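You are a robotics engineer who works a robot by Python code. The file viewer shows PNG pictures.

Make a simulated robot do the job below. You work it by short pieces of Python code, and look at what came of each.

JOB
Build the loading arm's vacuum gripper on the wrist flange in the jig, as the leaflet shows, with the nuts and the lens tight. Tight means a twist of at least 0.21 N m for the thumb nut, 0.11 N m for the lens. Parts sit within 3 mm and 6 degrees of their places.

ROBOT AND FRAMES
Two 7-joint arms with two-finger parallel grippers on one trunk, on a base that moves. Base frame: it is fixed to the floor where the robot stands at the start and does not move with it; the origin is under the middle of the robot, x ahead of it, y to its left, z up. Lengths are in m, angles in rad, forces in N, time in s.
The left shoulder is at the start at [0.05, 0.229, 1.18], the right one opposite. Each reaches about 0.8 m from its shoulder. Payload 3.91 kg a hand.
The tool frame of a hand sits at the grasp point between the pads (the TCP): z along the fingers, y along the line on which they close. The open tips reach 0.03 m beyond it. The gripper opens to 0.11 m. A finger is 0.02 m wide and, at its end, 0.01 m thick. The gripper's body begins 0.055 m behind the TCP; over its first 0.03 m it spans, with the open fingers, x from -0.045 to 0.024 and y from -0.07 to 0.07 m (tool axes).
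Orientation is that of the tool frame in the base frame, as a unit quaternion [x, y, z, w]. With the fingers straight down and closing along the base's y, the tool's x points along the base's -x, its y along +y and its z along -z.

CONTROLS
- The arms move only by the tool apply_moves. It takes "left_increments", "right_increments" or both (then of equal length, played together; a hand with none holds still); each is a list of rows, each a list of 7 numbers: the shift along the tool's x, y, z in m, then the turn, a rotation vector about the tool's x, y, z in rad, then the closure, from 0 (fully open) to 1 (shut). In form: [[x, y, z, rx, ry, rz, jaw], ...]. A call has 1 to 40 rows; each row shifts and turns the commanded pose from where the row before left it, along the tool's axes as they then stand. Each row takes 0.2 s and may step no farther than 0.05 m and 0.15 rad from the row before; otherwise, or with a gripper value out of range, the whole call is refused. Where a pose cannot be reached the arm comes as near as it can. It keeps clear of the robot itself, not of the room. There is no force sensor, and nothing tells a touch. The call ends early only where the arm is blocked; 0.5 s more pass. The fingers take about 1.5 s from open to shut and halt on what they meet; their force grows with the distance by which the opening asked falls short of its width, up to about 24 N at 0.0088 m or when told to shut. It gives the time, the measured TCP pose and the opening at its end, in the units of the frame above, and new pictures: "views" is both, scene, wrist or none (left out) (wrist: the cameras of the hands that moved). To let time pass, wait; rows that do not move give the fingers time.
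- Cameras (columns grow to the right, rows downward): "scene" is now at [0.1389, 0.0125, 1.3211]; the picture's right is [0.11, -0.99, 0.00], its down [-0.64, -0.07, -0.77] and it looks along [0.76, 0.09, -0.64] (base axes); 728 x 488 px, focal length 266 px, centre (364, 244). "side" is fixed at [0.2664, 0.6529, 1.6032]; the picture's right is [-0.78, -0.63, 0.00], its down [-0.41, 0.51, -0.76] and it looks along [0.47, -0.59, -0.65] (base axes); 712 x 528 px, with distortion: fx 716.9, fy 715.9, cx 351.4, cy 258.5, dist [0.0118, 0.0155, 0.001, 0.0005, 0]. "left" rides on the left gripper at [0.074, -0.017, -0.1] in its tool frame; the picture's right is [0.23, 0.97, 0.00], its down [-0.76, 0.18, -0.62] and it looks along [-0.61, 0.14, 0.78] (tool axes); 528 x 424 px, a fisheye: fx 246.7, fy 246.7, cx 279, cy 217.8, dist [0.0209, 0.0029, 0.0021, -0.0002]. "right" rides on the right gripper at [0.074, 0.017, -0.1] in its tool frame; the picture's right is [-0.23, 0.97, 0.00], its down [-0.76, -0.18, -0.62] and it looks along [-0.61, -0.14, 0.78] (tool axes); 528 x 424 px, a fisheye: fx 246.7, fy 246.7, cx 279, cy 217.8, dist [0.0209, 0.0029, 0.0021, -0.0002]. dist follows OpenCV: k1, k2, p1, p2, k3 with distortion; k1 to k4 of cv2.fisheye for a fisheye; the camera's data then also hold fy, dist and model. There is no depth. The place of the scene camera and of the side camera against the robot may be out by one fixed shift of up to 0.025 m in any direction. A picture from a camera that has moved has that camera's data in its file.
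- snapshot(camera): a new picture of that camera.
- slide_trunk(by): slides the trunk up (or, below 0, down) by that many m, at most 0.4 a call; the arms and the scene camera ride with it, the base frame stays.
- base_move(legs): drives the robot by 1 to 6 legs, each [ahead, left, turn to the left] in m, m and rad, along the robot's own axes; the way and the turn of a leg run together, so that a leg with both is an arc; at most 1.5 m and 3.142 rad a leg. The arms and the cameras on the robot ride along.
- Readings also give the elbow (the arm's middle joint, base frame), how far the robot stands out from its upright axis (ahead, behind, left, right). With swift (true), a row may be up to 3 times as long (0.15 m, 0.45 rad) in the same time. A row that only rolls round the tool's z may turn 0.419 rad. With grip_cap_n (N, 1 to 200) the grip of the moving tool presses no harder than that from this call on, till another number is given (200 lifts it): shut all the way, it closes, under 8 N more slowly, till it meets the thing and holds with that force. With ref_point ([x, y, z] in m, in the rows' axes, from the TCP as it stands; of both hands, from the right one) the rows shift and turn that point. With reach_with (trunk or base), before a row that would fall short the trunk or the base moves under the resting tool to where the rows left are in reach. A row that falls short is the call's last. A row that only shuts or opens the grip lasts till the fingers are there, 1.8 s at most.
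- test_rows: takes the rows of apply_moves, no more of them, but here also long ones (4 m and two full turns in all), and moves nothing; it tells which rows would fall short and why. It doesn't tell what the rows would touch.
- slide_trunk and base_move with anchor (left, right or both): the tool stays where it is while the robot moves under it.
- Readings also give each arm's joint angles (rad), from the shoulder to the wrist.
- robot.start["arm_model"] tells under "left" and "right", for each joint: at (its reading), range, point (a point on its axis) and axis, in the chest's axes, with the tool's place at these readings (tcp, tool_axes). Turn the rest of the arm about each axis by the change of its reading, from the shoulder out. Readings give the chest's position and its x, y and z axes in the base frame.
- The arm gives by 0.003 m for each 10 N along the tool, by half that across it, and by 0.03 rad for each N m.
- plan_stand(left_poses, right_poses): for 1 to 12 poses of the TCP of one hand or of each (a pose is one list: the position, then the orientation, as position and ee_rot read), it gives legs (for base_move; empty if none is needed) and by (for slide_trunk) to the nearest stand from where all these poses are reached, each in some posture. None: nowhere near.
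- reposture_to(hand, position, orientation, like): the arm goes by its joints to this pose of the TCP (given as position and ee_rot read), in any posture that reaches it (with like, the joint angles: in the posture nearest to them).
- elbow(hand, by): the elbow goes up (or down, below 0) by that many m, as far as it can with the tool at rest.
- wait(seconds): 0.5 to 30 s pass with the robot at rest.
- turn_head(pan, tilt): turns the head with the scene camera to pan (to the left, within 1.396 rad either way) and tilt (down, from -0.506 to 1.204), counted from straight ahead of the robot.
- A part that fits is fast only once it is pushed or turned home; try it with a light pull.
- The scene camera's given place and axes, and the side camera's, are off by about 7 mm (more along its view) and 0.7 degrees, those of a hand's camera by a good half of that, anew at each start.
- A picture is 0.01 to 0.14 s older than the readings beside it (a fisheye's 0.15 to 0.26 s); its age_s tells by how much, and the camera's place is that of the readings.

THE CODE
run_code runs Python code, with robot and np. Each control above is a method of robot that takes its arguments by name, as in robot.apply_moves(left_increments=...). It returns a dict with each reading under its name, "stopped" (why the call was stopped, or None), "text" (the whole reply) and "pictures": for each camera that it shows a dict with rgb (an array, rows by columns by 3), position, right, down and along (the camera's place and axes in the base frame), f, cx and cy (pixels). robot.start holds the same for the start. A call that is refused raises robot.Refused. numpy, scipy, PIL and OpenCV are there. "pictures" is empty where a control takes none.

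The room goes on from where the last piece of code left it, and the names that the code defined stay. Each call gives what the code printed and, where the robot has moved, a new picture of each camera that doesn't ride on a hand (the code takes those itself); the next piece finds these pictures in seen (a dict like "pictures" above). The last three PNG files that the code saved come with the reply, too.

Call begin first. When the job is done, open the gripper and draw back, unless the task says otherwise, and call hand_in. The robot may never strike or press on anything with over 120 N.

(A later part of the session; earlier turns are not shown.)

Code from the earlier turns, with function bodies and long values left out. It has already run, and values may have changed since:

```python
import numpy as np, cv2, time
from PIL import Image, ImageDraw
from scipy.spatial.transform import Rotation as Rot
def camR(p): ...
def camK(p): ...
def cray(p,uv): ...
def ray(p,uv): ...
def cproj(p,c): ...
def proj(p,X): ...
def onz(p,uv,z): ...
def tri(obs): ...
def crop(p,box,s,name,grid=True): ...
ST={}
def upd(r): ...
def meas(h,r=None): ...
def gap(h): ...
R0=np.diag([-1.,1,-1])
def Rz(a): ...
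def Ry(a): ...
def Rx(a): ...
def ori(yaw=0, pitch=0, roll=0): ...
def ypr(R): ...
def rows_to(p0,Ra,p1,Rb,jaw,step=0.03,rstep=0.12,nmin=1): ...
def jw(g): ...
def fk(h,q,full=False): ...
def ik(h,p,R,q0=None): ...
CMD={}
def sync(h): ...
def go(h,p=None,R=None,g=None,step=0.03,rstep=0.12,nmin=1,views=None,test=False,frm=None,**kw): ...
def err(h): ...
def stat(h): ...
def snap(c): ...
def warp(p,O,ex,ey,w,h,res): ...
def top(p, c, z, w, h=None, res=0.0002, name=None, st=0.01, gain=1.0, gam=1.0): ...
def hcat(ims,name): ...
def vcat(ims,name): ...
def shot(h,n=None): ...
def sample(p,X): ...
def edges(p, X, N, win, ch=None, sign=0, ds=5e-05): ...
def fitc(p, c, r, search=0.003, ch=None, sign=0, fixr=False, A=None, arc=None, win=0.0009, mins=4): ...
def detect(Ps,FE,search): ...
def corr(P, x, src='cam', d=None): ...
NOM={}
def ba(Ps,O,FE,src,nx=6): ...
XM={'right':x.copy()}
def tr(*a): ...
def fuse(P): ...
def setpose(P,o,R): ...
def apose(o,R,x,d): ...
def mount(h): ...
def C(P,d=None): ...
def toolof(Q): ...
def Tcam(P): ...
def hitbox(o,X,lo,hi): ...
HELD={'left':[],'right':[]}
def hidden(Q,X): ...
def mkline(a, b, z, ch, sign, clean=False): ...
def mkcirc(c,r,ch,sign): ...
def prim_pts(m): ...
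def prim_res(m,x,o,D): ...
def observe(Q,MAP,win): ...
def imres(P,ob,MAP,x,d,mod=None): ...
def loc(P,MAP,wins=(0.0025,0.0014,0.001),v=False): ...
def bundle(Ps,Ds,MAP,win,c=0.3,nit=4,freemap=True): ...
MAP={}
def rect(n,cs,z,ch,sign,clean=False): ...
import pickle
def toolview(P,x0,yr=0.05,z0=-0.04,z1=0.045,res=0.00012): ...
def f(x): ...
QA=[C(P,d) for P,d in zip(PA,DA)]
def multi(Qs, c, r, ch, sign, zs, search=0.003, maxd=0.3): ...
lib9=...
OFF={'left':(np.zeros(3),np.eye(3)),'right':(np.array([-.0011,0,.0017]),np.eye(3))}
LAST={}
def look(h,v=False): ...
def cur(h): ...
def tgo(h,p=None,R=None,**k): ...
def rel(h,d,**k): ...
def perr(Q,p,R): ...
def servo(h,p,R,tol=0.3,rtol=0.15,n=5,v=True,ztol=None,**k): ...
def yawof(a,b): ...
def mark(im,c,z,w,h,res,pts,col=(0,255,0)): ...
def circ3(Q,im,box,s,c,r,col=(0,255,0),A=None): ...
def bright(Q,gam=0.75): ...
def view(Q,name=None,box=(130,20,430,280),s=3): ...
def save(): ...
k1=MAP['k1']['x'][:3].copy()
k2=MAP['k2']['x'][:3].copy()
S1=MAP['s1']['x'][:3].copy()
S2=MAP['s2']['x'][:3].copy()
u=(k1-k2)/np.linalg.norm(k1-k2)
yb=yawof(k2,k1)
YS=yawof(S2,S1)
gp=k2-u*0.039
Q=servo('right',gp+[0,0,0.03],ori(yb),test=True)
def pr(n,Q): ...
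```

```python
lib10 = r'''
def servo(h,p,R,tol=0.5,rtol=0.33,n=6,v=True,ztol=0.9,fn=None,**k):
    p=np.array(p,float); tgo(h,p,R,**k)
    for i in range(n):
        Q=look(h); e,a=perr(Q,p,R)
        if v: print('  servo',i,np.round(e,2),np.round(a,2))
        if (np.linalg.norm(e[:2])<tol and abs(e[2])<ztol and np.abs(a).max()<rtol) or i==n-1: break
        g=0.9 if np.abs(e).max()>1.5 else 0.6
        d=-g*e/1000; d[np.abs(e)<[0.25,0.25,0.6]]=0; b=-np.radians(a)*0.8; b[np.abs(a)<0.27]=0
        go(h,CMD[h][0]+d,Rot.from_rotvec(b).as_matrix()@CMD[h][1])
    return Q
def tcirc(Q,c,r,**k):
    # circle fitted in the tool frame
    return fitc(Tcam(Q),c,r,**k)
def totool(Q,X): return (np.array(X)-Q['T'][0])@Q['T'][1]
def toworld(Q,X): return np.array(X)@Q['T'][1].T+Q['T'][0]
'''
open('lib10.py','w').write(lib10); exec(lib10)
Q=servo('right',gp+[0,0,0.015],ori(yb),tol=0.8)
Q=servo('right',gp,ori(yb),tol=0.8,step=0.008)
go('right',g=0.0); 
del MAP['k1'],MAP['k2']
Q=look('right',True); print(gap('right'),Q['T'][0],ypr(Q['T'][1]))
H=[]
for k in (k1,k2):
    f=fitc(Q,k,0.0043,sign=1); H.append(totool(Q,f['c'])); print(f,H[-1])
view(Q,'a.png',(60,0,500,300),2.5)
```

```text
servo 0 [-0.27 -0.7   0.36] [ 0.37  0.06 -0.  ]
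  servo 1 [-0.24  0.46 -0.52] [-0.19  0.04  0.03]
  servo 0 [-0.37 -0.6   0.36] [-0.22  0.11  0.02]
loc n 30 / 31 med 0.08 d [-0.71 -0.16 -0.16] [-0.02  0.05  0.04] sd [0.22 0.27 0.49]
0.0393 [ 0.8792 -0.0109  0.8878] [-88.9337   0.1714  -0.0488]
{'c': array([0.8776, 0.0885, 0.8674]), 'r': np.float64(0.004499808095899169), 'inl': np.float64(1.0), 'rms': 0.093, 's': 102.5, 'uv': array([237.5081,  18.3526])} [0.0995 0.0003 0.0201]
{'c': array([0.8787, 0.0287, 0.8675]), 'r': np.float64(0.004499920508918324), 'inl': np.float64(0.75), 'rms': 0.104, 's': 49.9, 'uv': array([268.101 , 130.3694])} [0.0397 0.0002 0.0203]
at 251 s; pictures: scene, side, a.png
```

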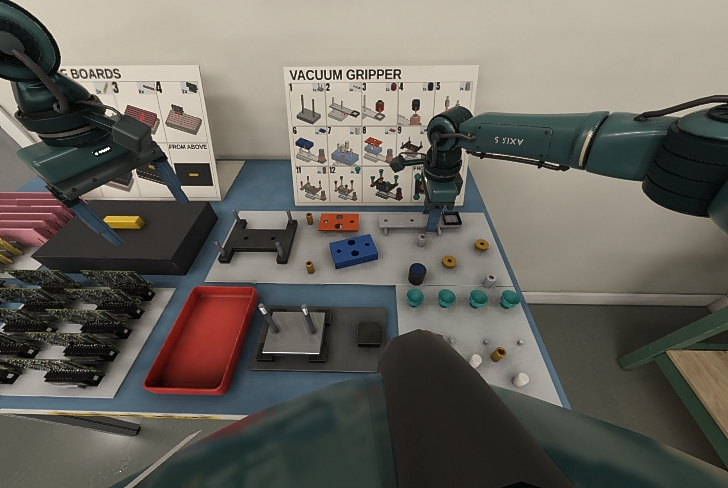

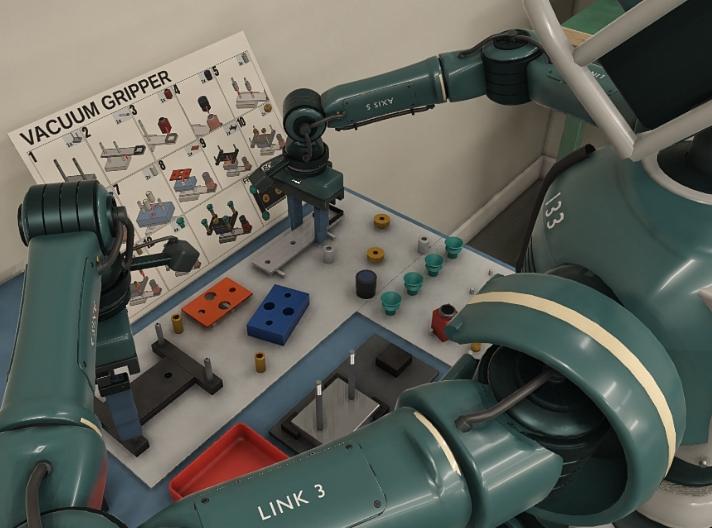

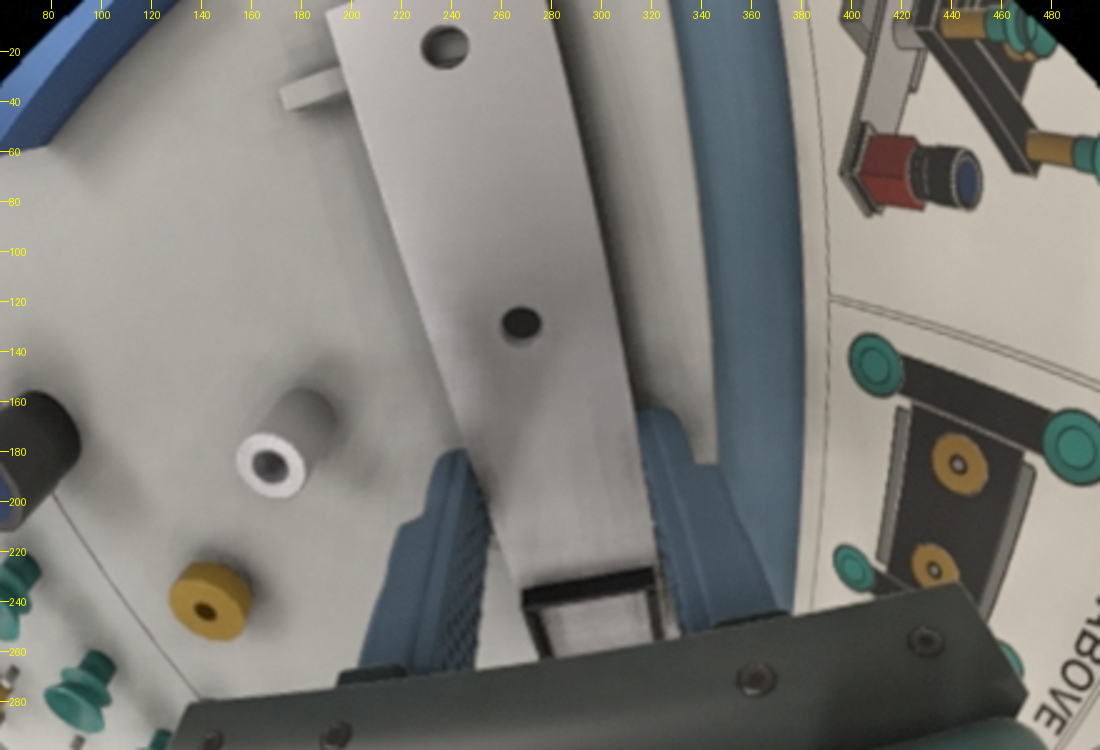

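```python
HELD['right']=[([-0.085,-0.022,0.01],[0.118,0.022,0.027])]
rel('right',[0,0,0.02],step=0.007); rel('right',[-0.02,0,0.11],step=0.02)
Q=look('right',True)
H2=[]
for k in H:
    f=tcirc(Q,k,0.0045,search=0.002); H2.append(f['c']); print(f)
H=np.array(H)
def pose2(Ha,Hb,A,B,ztop):
    # tool pose (upright) that puts tool-frame holes Ha,Hb over A,B with their plane at ztop
    a=np.arctan2(*(R0@(Ha-Hb))[[1,0]]); b=np.arctan2(*(A-B)[[1,0]]); R=Rz(b-a)@R0
    m=(A+B)/2; m[2]=ztop; return m-R@((Ha+Hb)/2),R
p,R=pose2(H[0],H[1],S1,S2,S1[2]+0.005+0.010); print(p,ypr(R))
tgo('right',p+[0,0,0.02],R,test=True)
Q=servo('right',p,R)
Q=look('right',True)
view(Q,'a.png',(60,0,500,300),2.5)
```

```text
loc n 142 / 142 med 0.08 d [0.06 0.47 0.37] [ 0.09 -0.01  0.01] sd [0.29 0.29 0.18]
{'c': array([0.0995, 0.0002, 0.0201]), 'r': np.float64(0.004625491099441084), 'inl': np.float64(0.94), 'rms': 0.101, 's': 34.9, 'uv': array([237.2824,  18.4092])}
{'c': array([0.0405, 0.0005, 0.0203]), 'r': np.float64(0.003961443571082968), 'inl': np.float64(0.81), 'rms': 0.12, 's': 48.0, 'uv': array([268.1904, 128.7583])}
[0.6096 0.1793 0.9957] [-90.953  -0.      0.   ]
  servo 0 [ 1.16 -0.42 -2.19] [-0.12 -0.   -0.08]
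  servo 1 [-0.23  0.7   0.43] [-0.08 -0.02 -0.07]
  servo 2 [-1.36  0.7   1.11] [-0.07 -0.06 -0.06]
  servo 3 [-1.27 -0.17  0.79] [-0.12 -0.02 -0.07]
  servo 4 [-1.26 -0.19  0.38] [-0.12 -0.03 -0.07]
  servo 5 [0.69 0.59 0.25] [ 0.01  0.01 -0.05]
loc n 171 / 177 med 0.18 d [ 0.09  0.14 -0.06] [0.06 0.01 0.03] sd [0.21 0.31 0.28]
at 263 s; pictures: scene, side, a.png
```

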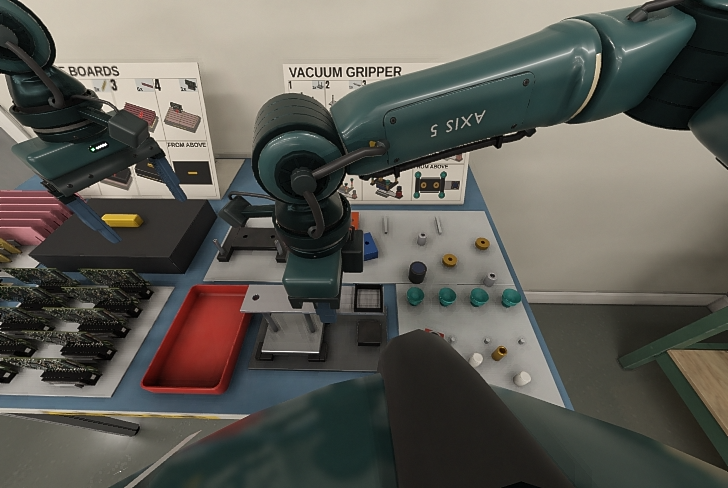

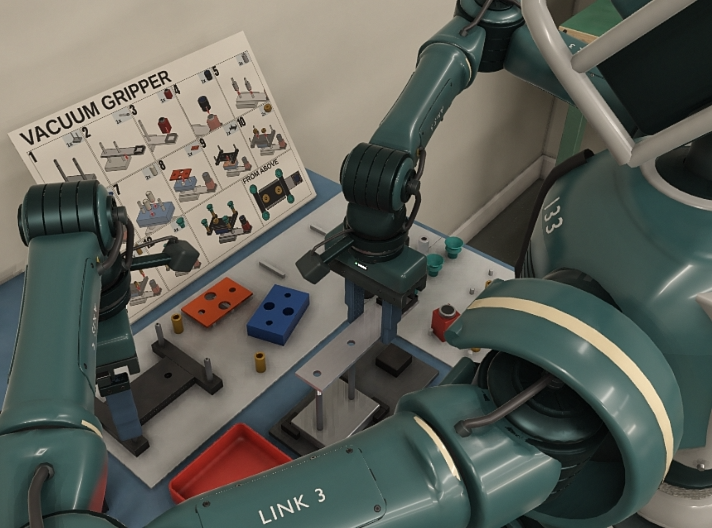

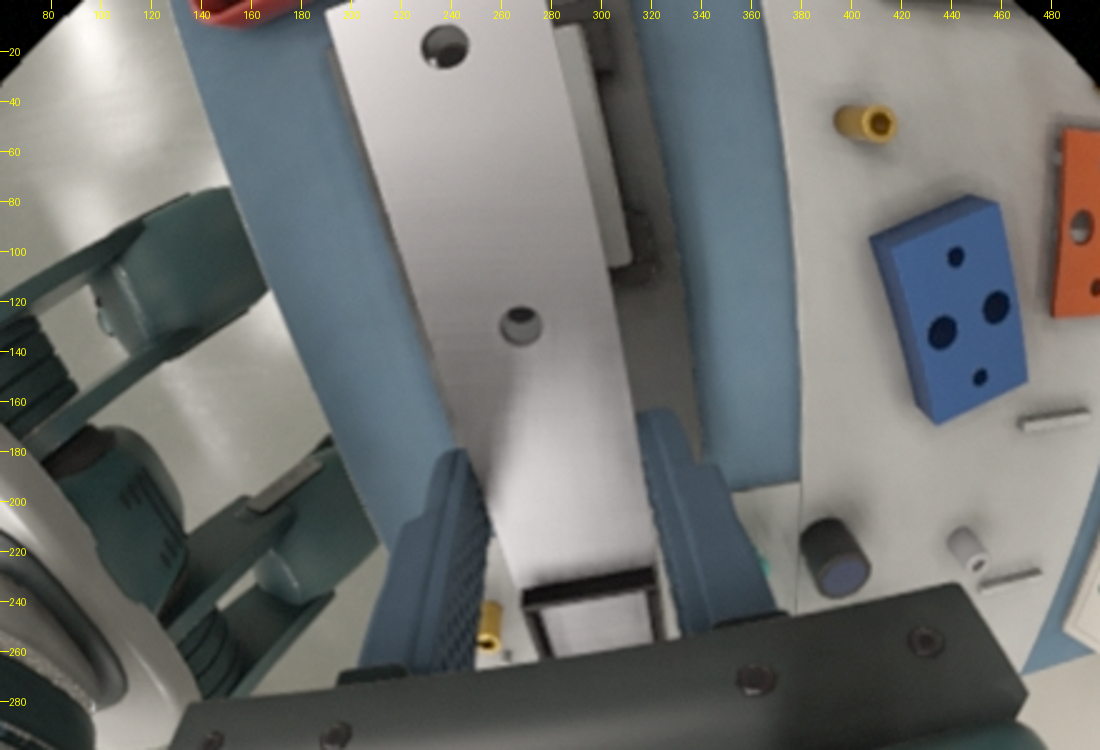

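```python
p,R=pose2(H[0],H[1],S1,S2,S1[2]+0.005+0.002)
Q=servo('right',p,R,tol=0.55,n=10)
def holes(Q,z=None):
    return hcat([crop(bright(Q),(int(u[0])-18,int(u[1])-18,int(u[0])+18,int(u[1])+18),8,None,False) for u in proj(Tcam(Q),H)],None)
ims=[holes(Q)]
e,a=perr(Q,p,R)
if np.linalg.norm(e[:2])<0.6:
  for i in range(3):
    rel('right',[0,0,-0.002]); Q=look('right'); print(*perr(Q,p,R),tcirc(Q,H[0],0.0045,search=0.002)['c']-H[0]); ims.append(holes(Q))
vcat([hcat(ims[:2],None),hcat(ims[2:] or ims,None)],'a.png')
```

```text
servo 0 [-0.05 -1.97  0.99] [-0.04  0.02 -0.07]
  servo 1 [-0.27  0.97 -0.79] [-0.06 -0.09 -0.02]
  servo 2 [-0.13  1.28  0.19] [-0.1  -0.04 -0.09]
  servo 3 [-0.03 -0.07  0.07] [-0.04 -0.   -0.05]
[-0.1345  0.2281 -2.4607] [-0.1066 -0.0336 -0.0847] [ 0. -0.  0.]
[-0.0781  0.1741 -3.6001] [-0.1063 -0.0031 -0.0525] [ 0.0001 -0.      0.    ]
[ 0.1304 -0.2966 -5.9945] [-0.0428  0.0098 -0.0152] [ 0.0001 -0.      0.    ]
at 270 s; pictures: scene, side, a.png
```

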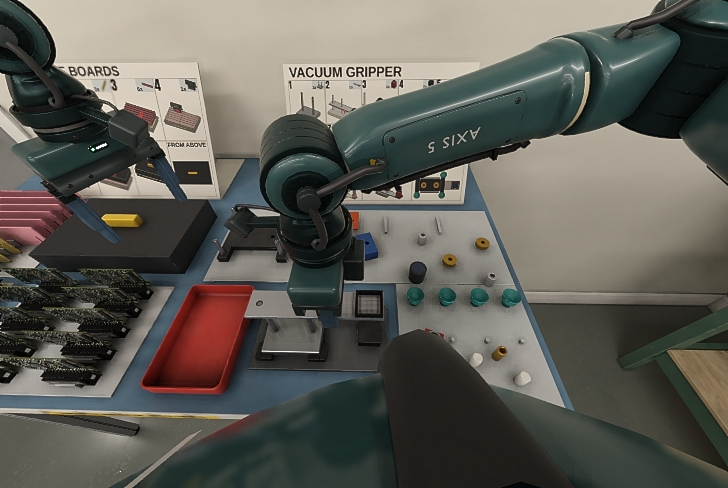

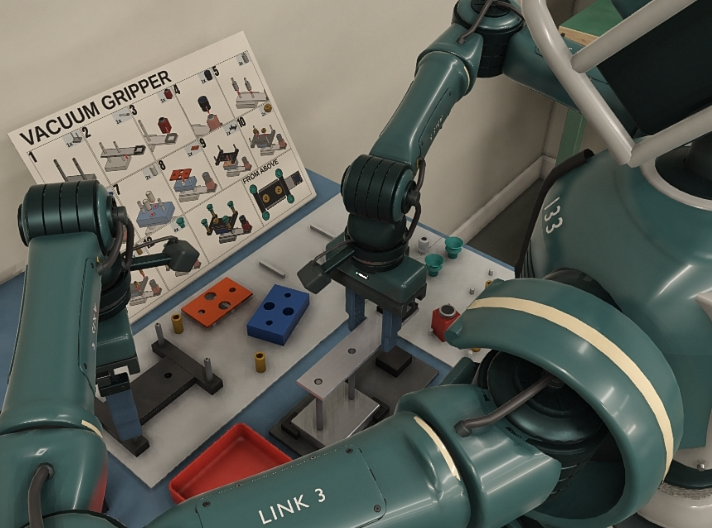

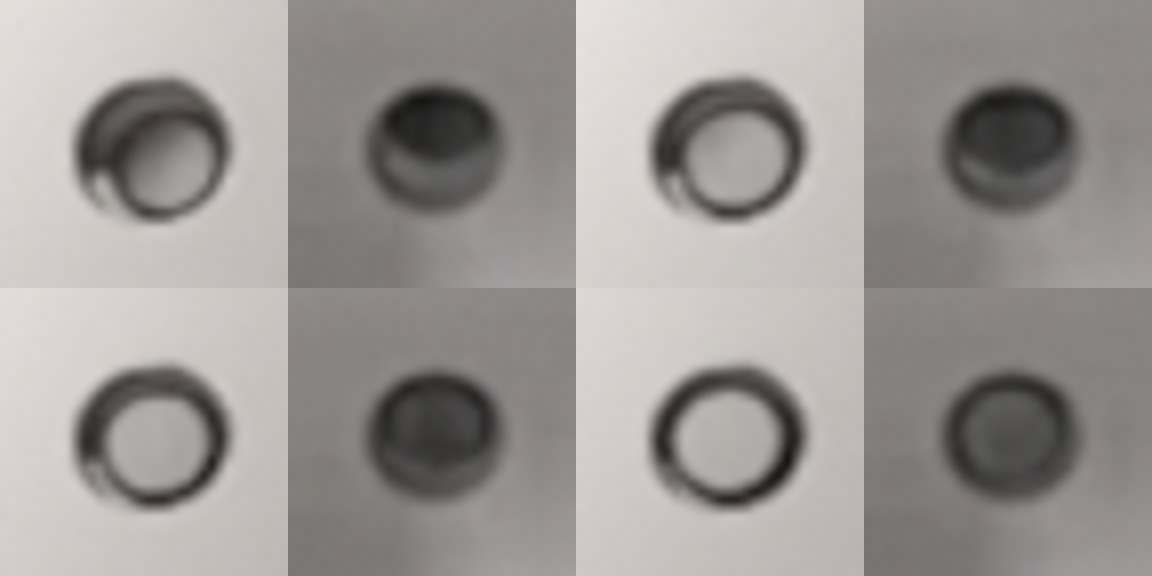

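```python
lib11 = r'''
def patch(Q,X,n=14):
    u=np.round(proj(Tcam(Q),X)[0]).astype(int); return u
def slide(h,p,R,z1,dz=0.01,chk=None,v=True,lag=1.8):
    # go down along the vertical through p to true TCP height z1, watching for a jam
    Q=LAST[h]; zoff=OFF[h][0][2]; ex=np.zeros(2)
    while True:
        z=CMD[h][0][2]+zoff
        if z-z1<0.0002: break
        d=min(dz,z-z1); c=np.where(np.abs(ex)>0.35,-0.5*ex/1000,0)
        rel(h,[c[0],c[1],-d],step=0.004); Q=look(h); e,a=perr(Q,np.r_[p[:2],z-d],R); ex=e[:2]
        s=chk(Q) if chk else 0
        if v: print('  z %.1f'%(Q['T'][0][2]*1000),np.round(e,2),np.round(a,2),s)
        if e[2]>lag or np.max(np.abs(s))>0.8: print('JAM?'); return Q,False
    return Q,True
'''
open('lib11.py','w').write(lib11); exec(lib11)
def chk(Q):
    T=Tcam(Q); X=np.array([[0.1,-0.02,.0202],[0.11,-0.02,.0202],[0.09,-0.02,.0202],[0.08,-0.02,.0202]]); off,s_=edges(T,X,np.tile([0,-1.,0],(4,1)),0.002,None,-1); return round(float(np.median(off))*1000-c0,2)
c0=0; c0=chk(Q); print(c0)
Q,ok=slide('right',p,R,0.9003,chk=chk)
view(Q,'a.png',(60,0,500,300),2.5)
```

```text
-0.36
  z 971.7 [ 0.57  0.1  -0.07] [-0.04 -0.05 -0.06] 0.0
  z 964.3 [ 0.63 -0.25  2.55] [ 0.28 -0.13  0.  ] 1.43
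JAM?
at 273 s; pictures: scene, side, a.png
```

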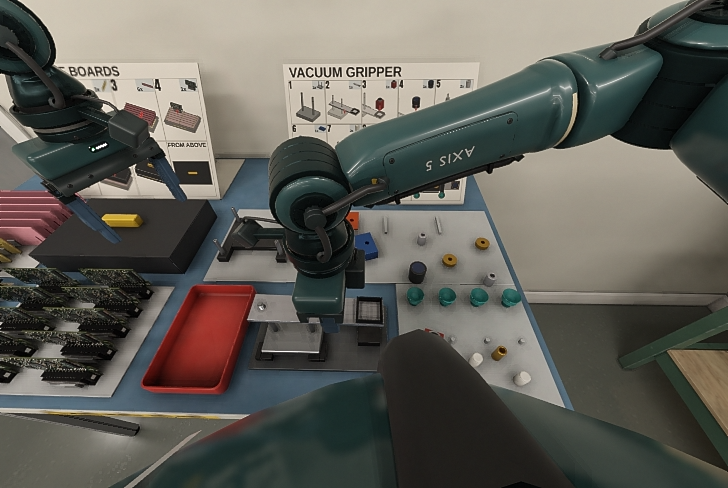

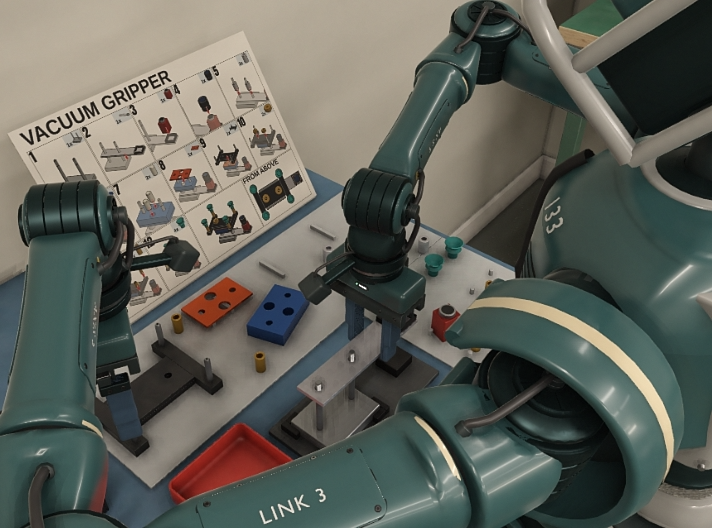

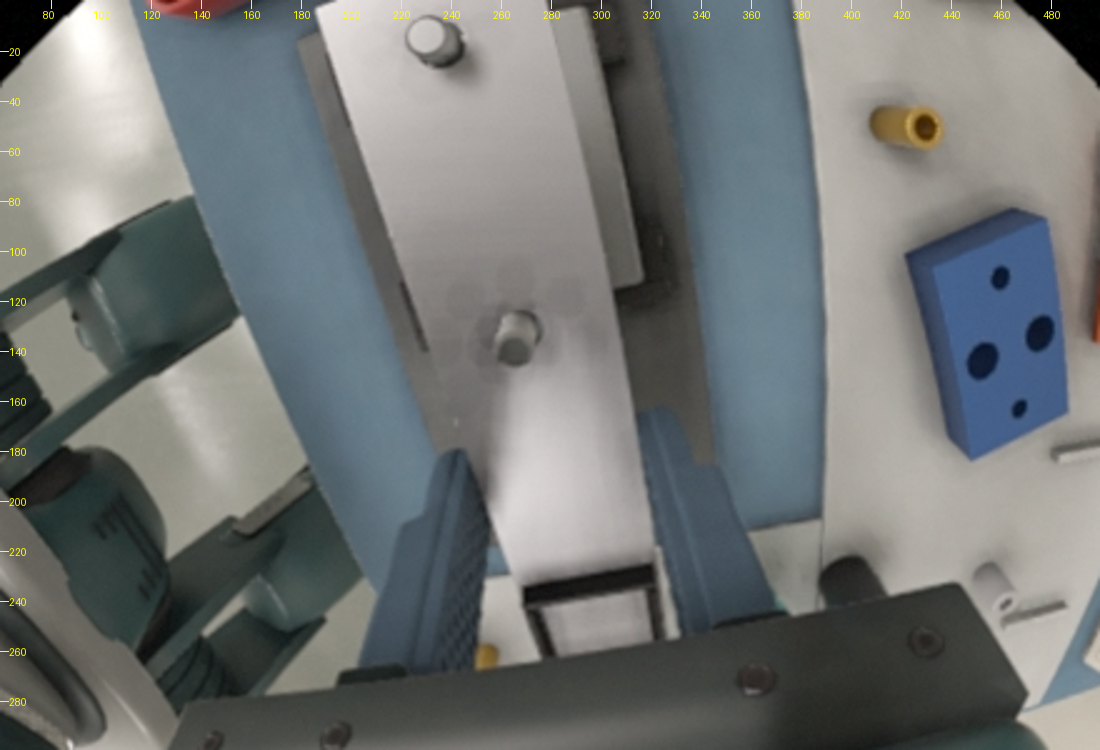

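```python
def elev(Q,c,z0,z1,w=0.03,res=0.0001,gam=0.75,st=0.005,lines=()):
    d=np.array(c[:2])-Q['position'][:2]; d/=np.linalg.norm(d); ex=np.array([d[1],-d[0],0])
    a=warp(Q,np.r_[c[:2],z1]-ex*w/2,ex,[0,0,-1],w,z1-z0,res); a=((a/255.)**gam*255).astype(np.uint8); im=Image.fromarray(a); D=ImageDraw.Draw(im)
    for k in range(int(np.ceil(z0/st)),int(z1/st)+1): Y=(z1-k*st)/res; D.line([(0,Y),(6,Y)],fill=(255,255,0)); D.text((7,Y-5),'%d'%round(k*st*1000),fill=(255,255,0))
    for x in lines:
        X=(x+w/2)/res
        for Y in range(0,im.height,24): D.line([(X,Y),(X,Y+5)],fill=(255,0,0))
    return im
cands=[(np.degrees(np.arctan2(np.linalg.norm(q['position'][:2]-S2[:2]),q['position'][2]-0.95)),np.linalg.norm(q['position']-S2),i) for i,q in enumerate(QA) if not hidden(q,np.array([S2,S2-[0,0,.03]])).any() and 10<proj(q,S2)[0,1]<280 and 10<proj(q,S2-[0,0,.03])[0,1]<280]
cands=sorted([c for c in cands if c[0]>28],key=lambda c:c[1])[:5]; print(cands)
hcat([elev(QA[c[2]],S2,0.915,0.975,0.028,lines=(-.004,.004)) for c in cands],'a.png')
T=Tcam(Q)
for x in (0.11,0.09,0.07,0.05,0.03):
    o=[]
    for sg in (-1,1):
        X=np.array([[x+dx,sg*0.02,.018] for dx in (-.004,0,.004)]); off,s_=edges(T,X,np.tile([0,sg,0.],(3,1)),0.003,None,-1); o.append(np.median(off)*1000)
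    print(x,o)
crop(bright(Q),(200,0,300,160),6,'b.png')
```

```text
[(np.float64(31.139723973356556), np.float64(0.17417908930224457), 38), (np.float64(46.302447119256115), np.float64(0.17906587296668292), 39), (np.float64(32.45853550936007), np.float64(0.19028216751419827), 54), (np.float64(54.339400492712485), np.float64(0.21826089746155164), 24), (np.float64(59.02443797451738), np.float64(0.23536194098107313), 11)]
0.11 [np.float64(0.6194634780661499), np.float64(0.0)]
0.09 [np.float64(0.4068760186579454), np.float64(0.005378965723353056)]
0.07 [np.float64(0.18500177418629182), np.float64(0.11546707697847967)]
0.05 [np.float64(-0.14360623648234253), np.float64(0.16507730002600618)]
0.03 [np.float64(-0.06549376434793691), np.float64(0.15342543350595786)]
at 273 s; pictures: a.png, b.png
```

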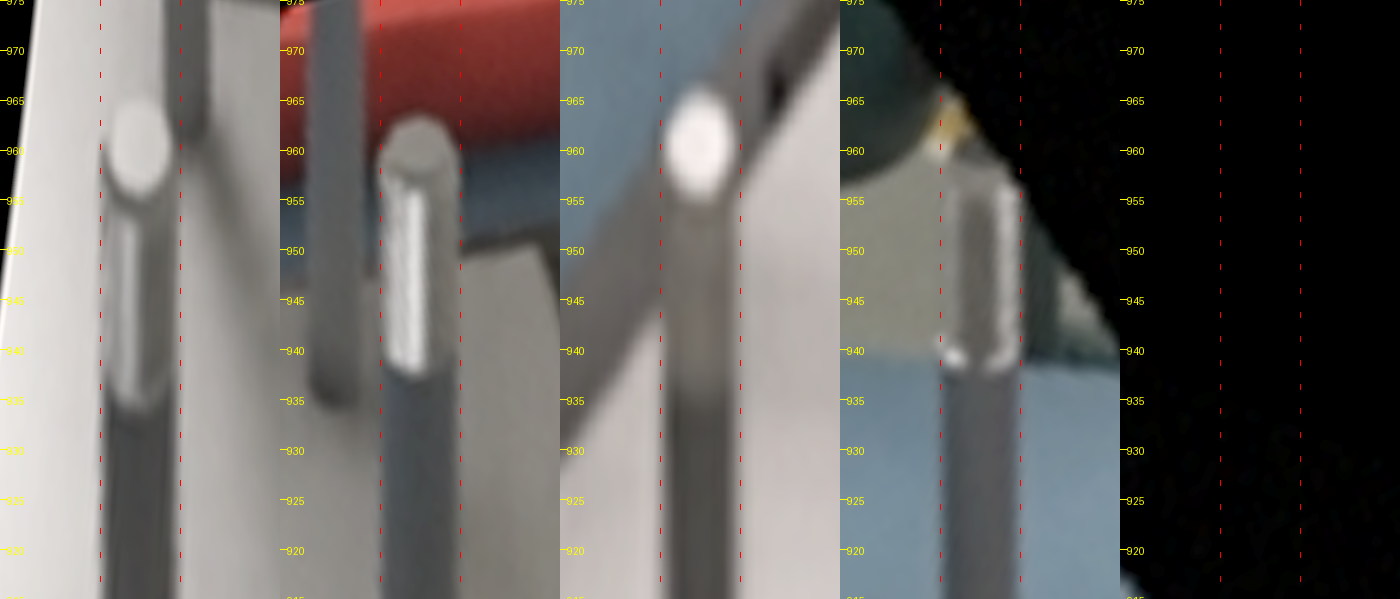

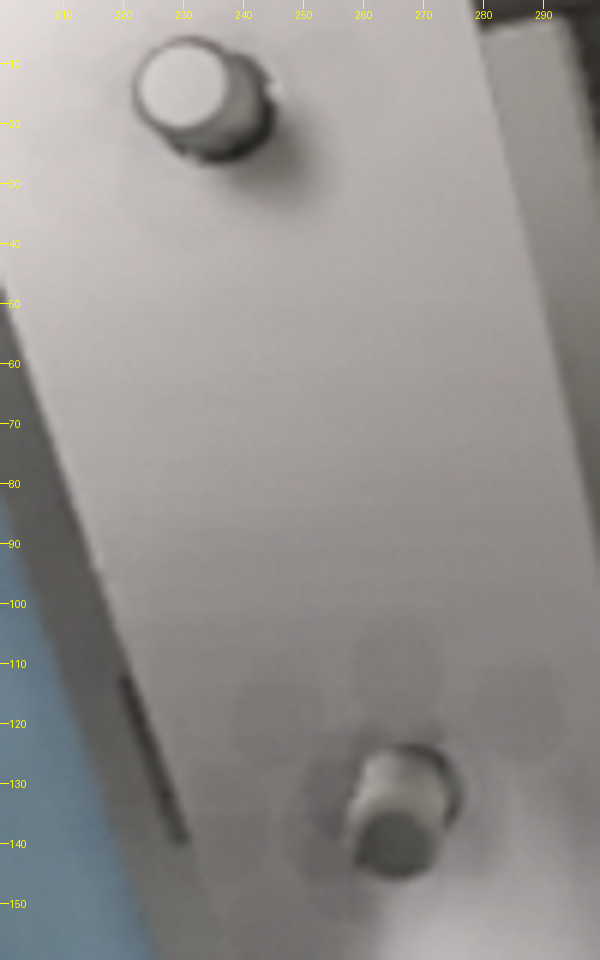

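```python
rel('right',[-0.0006,0,0.003]); Q=look('right'); print(Q['T'][0],*perr(Q,p,R),chk(Q))
def brk(Q):
    T=Tcam(Q); out=[]
    for x in (0.11,0.09,0.07,0.05,0.03):
        o=[]
        for sg in (-1,1):
            X=np.array([[x+dx,sg*0.02,.018] for dx in np.linspace(-.006,.006,7)]); off,s_=edges(T,X,np.tile([0,sg,0.],(7,1)),0.003,None,-1); o.append(np.median(off)*1000)
        out.append(o)
    return np.array(out)
print(brk(Q).T)
crop(bright(Q),(200,0,300,160),5,'b.png')
```

```text
[0.6087 0.179  0.9648] [ -0.9349  -0.2547 -22.972 ] [ 0.0634 -0.169  -0.1013] 1.53
[[ 0.7162  0.5279  0.2479 -0.2456 -0.3054]
 [ 0.      0.0424  0.1327  0.1793  0.1604]]
at 274 s; pictures: scene, side, b.png
```

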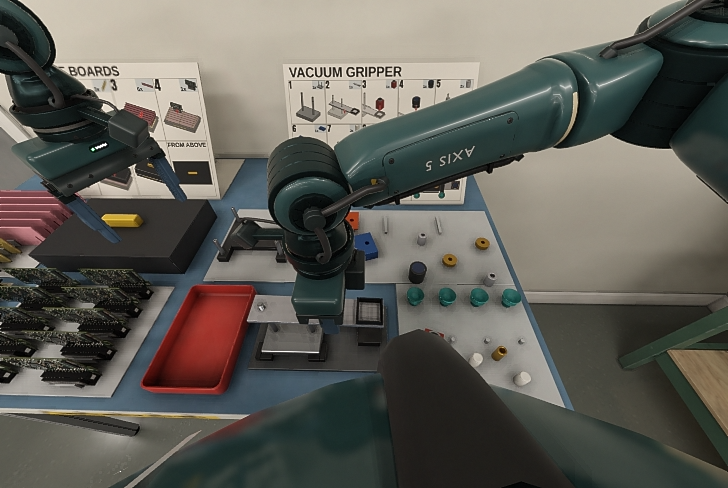

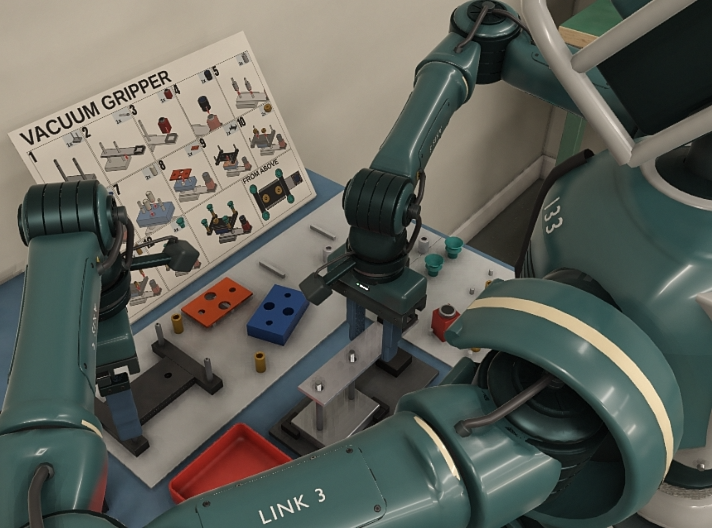

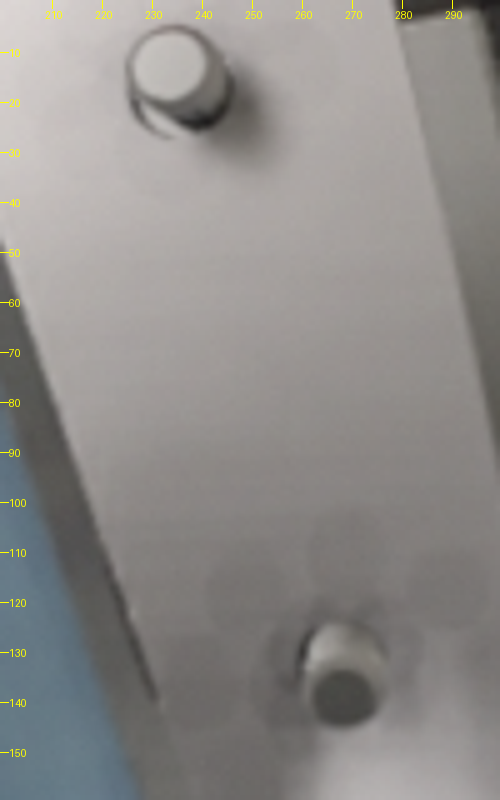

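```python
H[0,2]=0.0169;H[1,2]=0.0189
R=Rx(np.radians(-1.8))@R
mid=(S1+S2)/2
def tcp_for(ztop): return np.r_[mid[:2],ztop]-R@H.mean(0)
p=tcp_for(0.9485); print(p)
Q=servo('right',p,R,tol=0.4,n=12)
c0=0; c0=chk(Q)
e,a=perr(Q,p,R)
if np.linalg.norm(e[:2])<0.45:
    Q,ok=slide('right',p,R,p[2]-0.008,dz=0.002,chk=chk,lag=1.3)
crop(bright(Q),(200,0,300,160),5,'b.png')
```

```text
[0.6096 0.1799 0.9686]
  servo 0 [ 0.09  0.14 -0.4 ] [-0.03 -0.1  -0.14]
  z 966.8 [0.57 0.19 0.67] [ 0.02 -0.07 -0.05] 0.02
  z 965.5 [0.59 0.09 1.3 ] [ 0.09 -0.06 -0.1 ] 0.06
  z 965.1 [0.57 0.04 2.93] [ 0.34 -0.08 -0.1 ] 0.18
JAM?
at 278 s; pictures: scene, side, b.png
```

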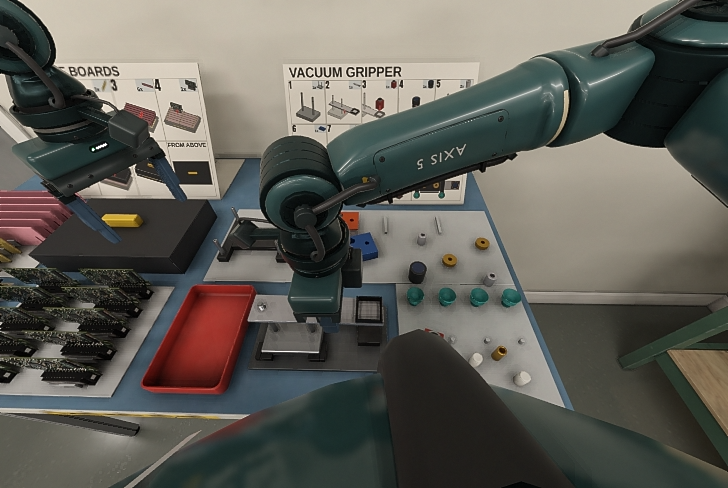

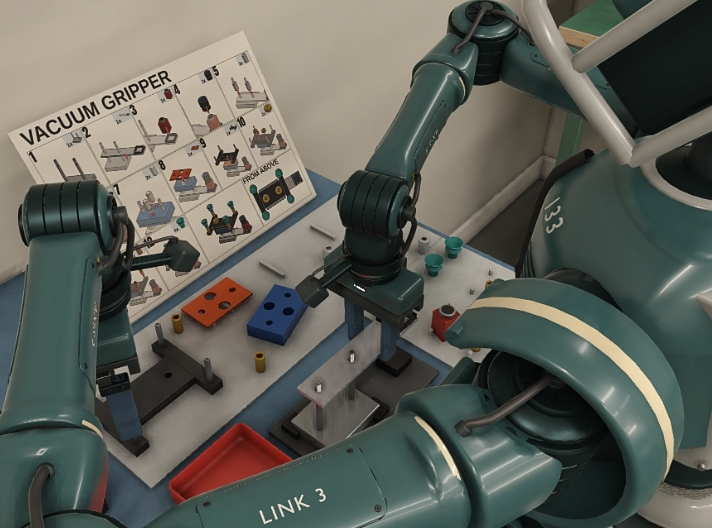

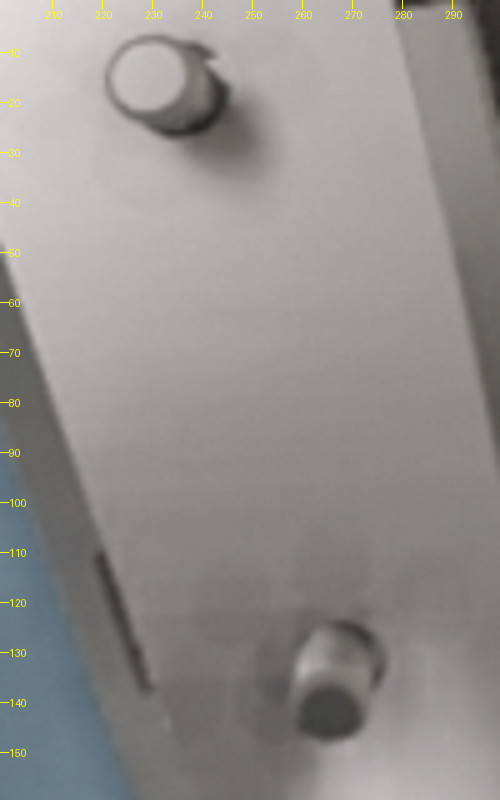

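```python
rel('right',[-0.0004,0,0.0005])
for i in range(6):
    Q=look('right'); e,a=perr(Q,p,R); print(Q['T'][0],np.round(e,2),np.round(a,2),'off',OFF['right'][0]*1000,chk(Q))
    if Q['T'][0][2]<0.9642: break
    rel('right',[-0.0004*np.sign(e[0]+0.17),0,0])
```

```text
[0.61   0.18   0.9648] [ 0.31  0.11 -3.79] [ 0.36 -0.2  -0.22] off [ 0.277  -0.3005  3.567 ] 0.27
[0.6099 0.18   0.9647] [ 0.26  0.13 -3.84] [ 0.36 -0.19 -0.24] off [ 0.6213 -0.2791  3.5158] 0.3
[0.6085 0.1801 0.9624] [-1.14  0.2  -6.16] [-0.02 -0.21 -0.33] off [-0.3752 -0.2091  1.198 ] 0.28
at 280 s; pictures: scene, side
```

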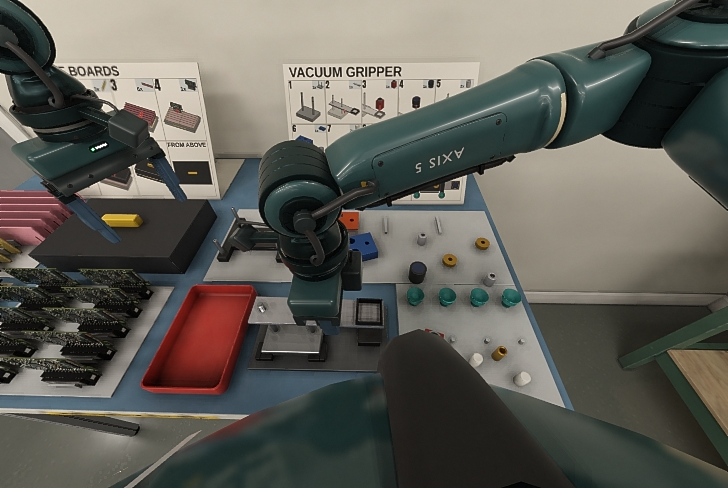

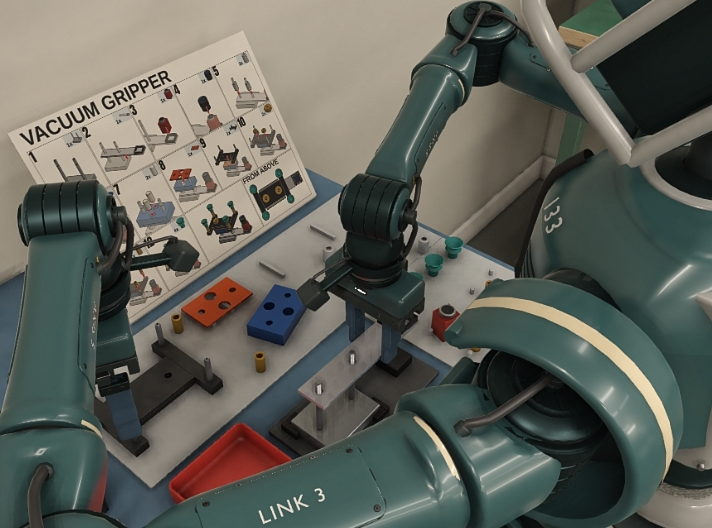

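```python
rel('right',[0.0005,0,0]); Q=look('right'); print(*perr(Q,p,R))
c0=0; c0=chk(Q)
Q,ok=slide('right',p,R,0.954,dz=0.003,chk=chk,lag=1.8)
if ok: Q,ok=slide('right',p,R,tcp_for(0.8805)[2],dz=0.006,chk=chk,lag=2.0)
view(Q,'a.png',(60,0,500,300),2.5)
```

```text
[-1.0952  0.22   -6.468 ] [ 0.0021 -0.0904 -0.2519]
  z 959.7 [-0.62  0.78  0.6 ] [ 0.07 -0.05  0.08] 0.0
  z 956.1 [-1.02  0.76 -0.  ] [ 0.08 -0.13 -0.1 ] -0.0
  z 954.6 [-0.65 -0.29  0.59] [ 0.11 -0.05  0.11] 0.01
  z 948.4 [-0.56 -0.26 -0.17] [-0.02 -0.02  0.16] 0.02
  z 942.3 [ 0.46 -0.27 -0.33] [ 0.01 -0.02  0.28] 0.21
  z 937.0 [ 0.44 -0.3   0.42] [-0.04 -0.02  0.28] -0.08
  z 931.2 [ 0.24 -0.35  0.6 ] [ 0.23 -0.    0.25] 0.04
  z 924.2 [-0.78 -0.6  -0.44] [-0.02 -0.01  0.04] 0.08
  z 918.0 [-0.77  0.57 -0.56] [-0.02 -0.01  0.08] 0.09
  z 912.2 [-0.51  0.42 -0.37] [-0.01  0.03  0.23] 0.05
  z 906.9 [0.1  0.27 0.31] [0.04 0.04 0.25] -0.14
  z 901.6 [0.09 0.16 0.97] [-0.11  0.02  0.28] -0.18
at 296 s; pictures: scene, side, a.png
```

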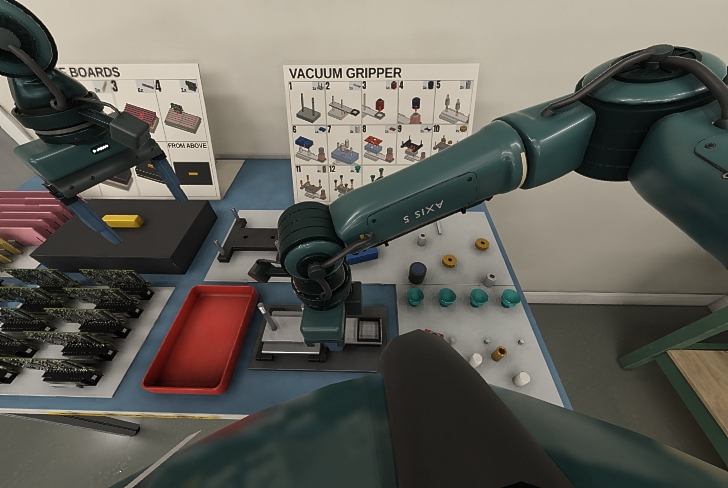

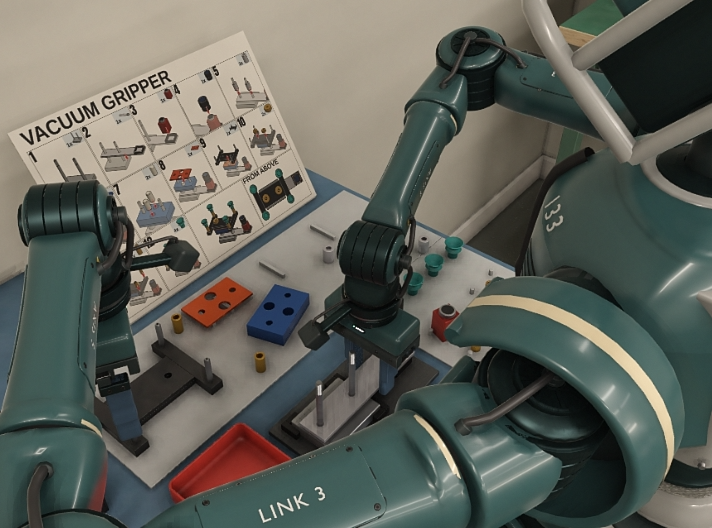

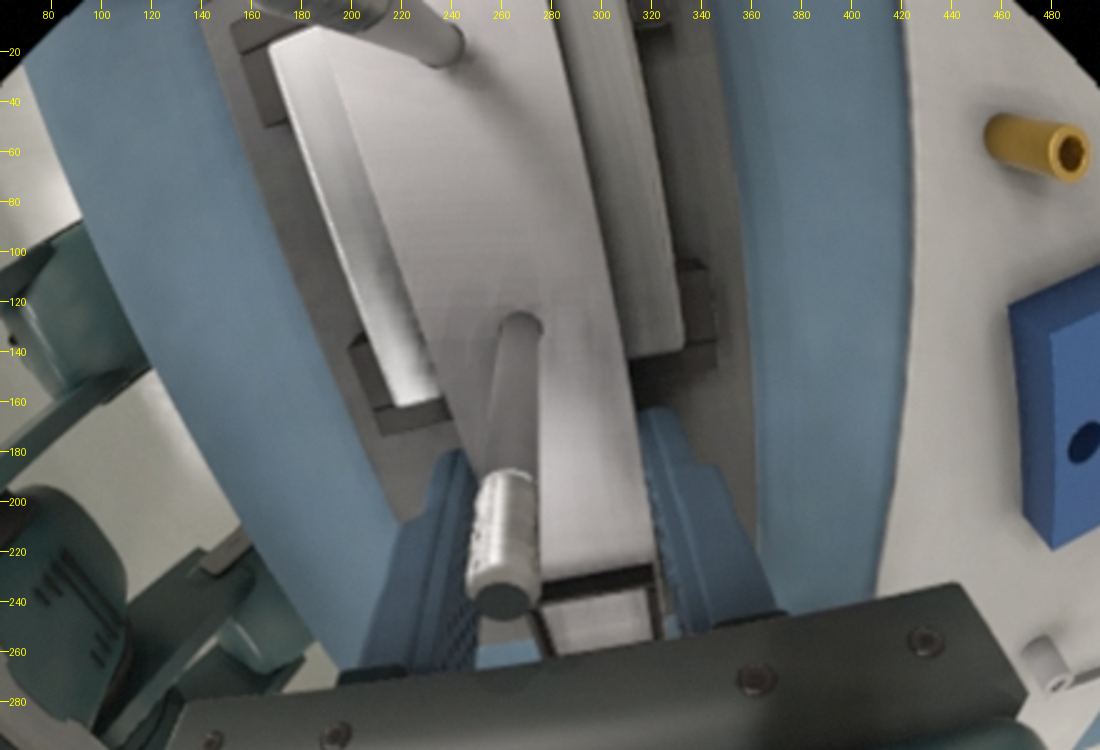

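```python
rel('right',[0,0,-0.0015]); Q=look('right'); print(Q['T'][0],*perr(Q,p,R),chk(Q))
go('right',g=0.056); HELD['right']=[]
rel('right',[0,0,0.10],step=0.015)
tgo('right',[0.61,0.06,0.97],ori(-91),test=True); Qa=look('right',True)
tgo('right',[0.685,0.12,0.995],ori(0),test=True); Qb=look('right',True)
tgo('right',[0.665,0.035,0.97],ori(0),test=True); Qc=look('right',True)
hcat([top(Qa,(0.609,0.125),0.885,0.07,res=0.00014,gam=0.7),top(Qb,(0.609,0.125),0.885,0.07,res=0.00014,gam=0.7),top(Qc,(0.588,0.034),0.896,0.07,res=0.00014,gam=0.7)],'a.png')
top(Qb,(0.609,0.2),0.879,0.24,0.12,res=0.0002,name='b.png')
```

```text
[0.6097 0.1801 0.9   ] [  0.0393   0.2331 -68.5468] [-0.2953  0.0355  0.305 ] -0.5
loc n 140 / 144 med 0.12 d [-0.02 -0.36 -0.12] [-0.   -0.01  0.02] sd [0.24 0.25 0.11]
loc n 260 / 291 med 0.2 d [0.4  0.16 0.57] [0.04 0.07 0.04] sd [0.16 0.14 0.1 ]
loc n 236 / 259 med 0.14 d [0.51 0.65 0.34] [ 0.05  0.17 -0.01] sd [0.18 0.17 0.1 ]
at 307 s; pictures: scene, side, a.png, b.png
```

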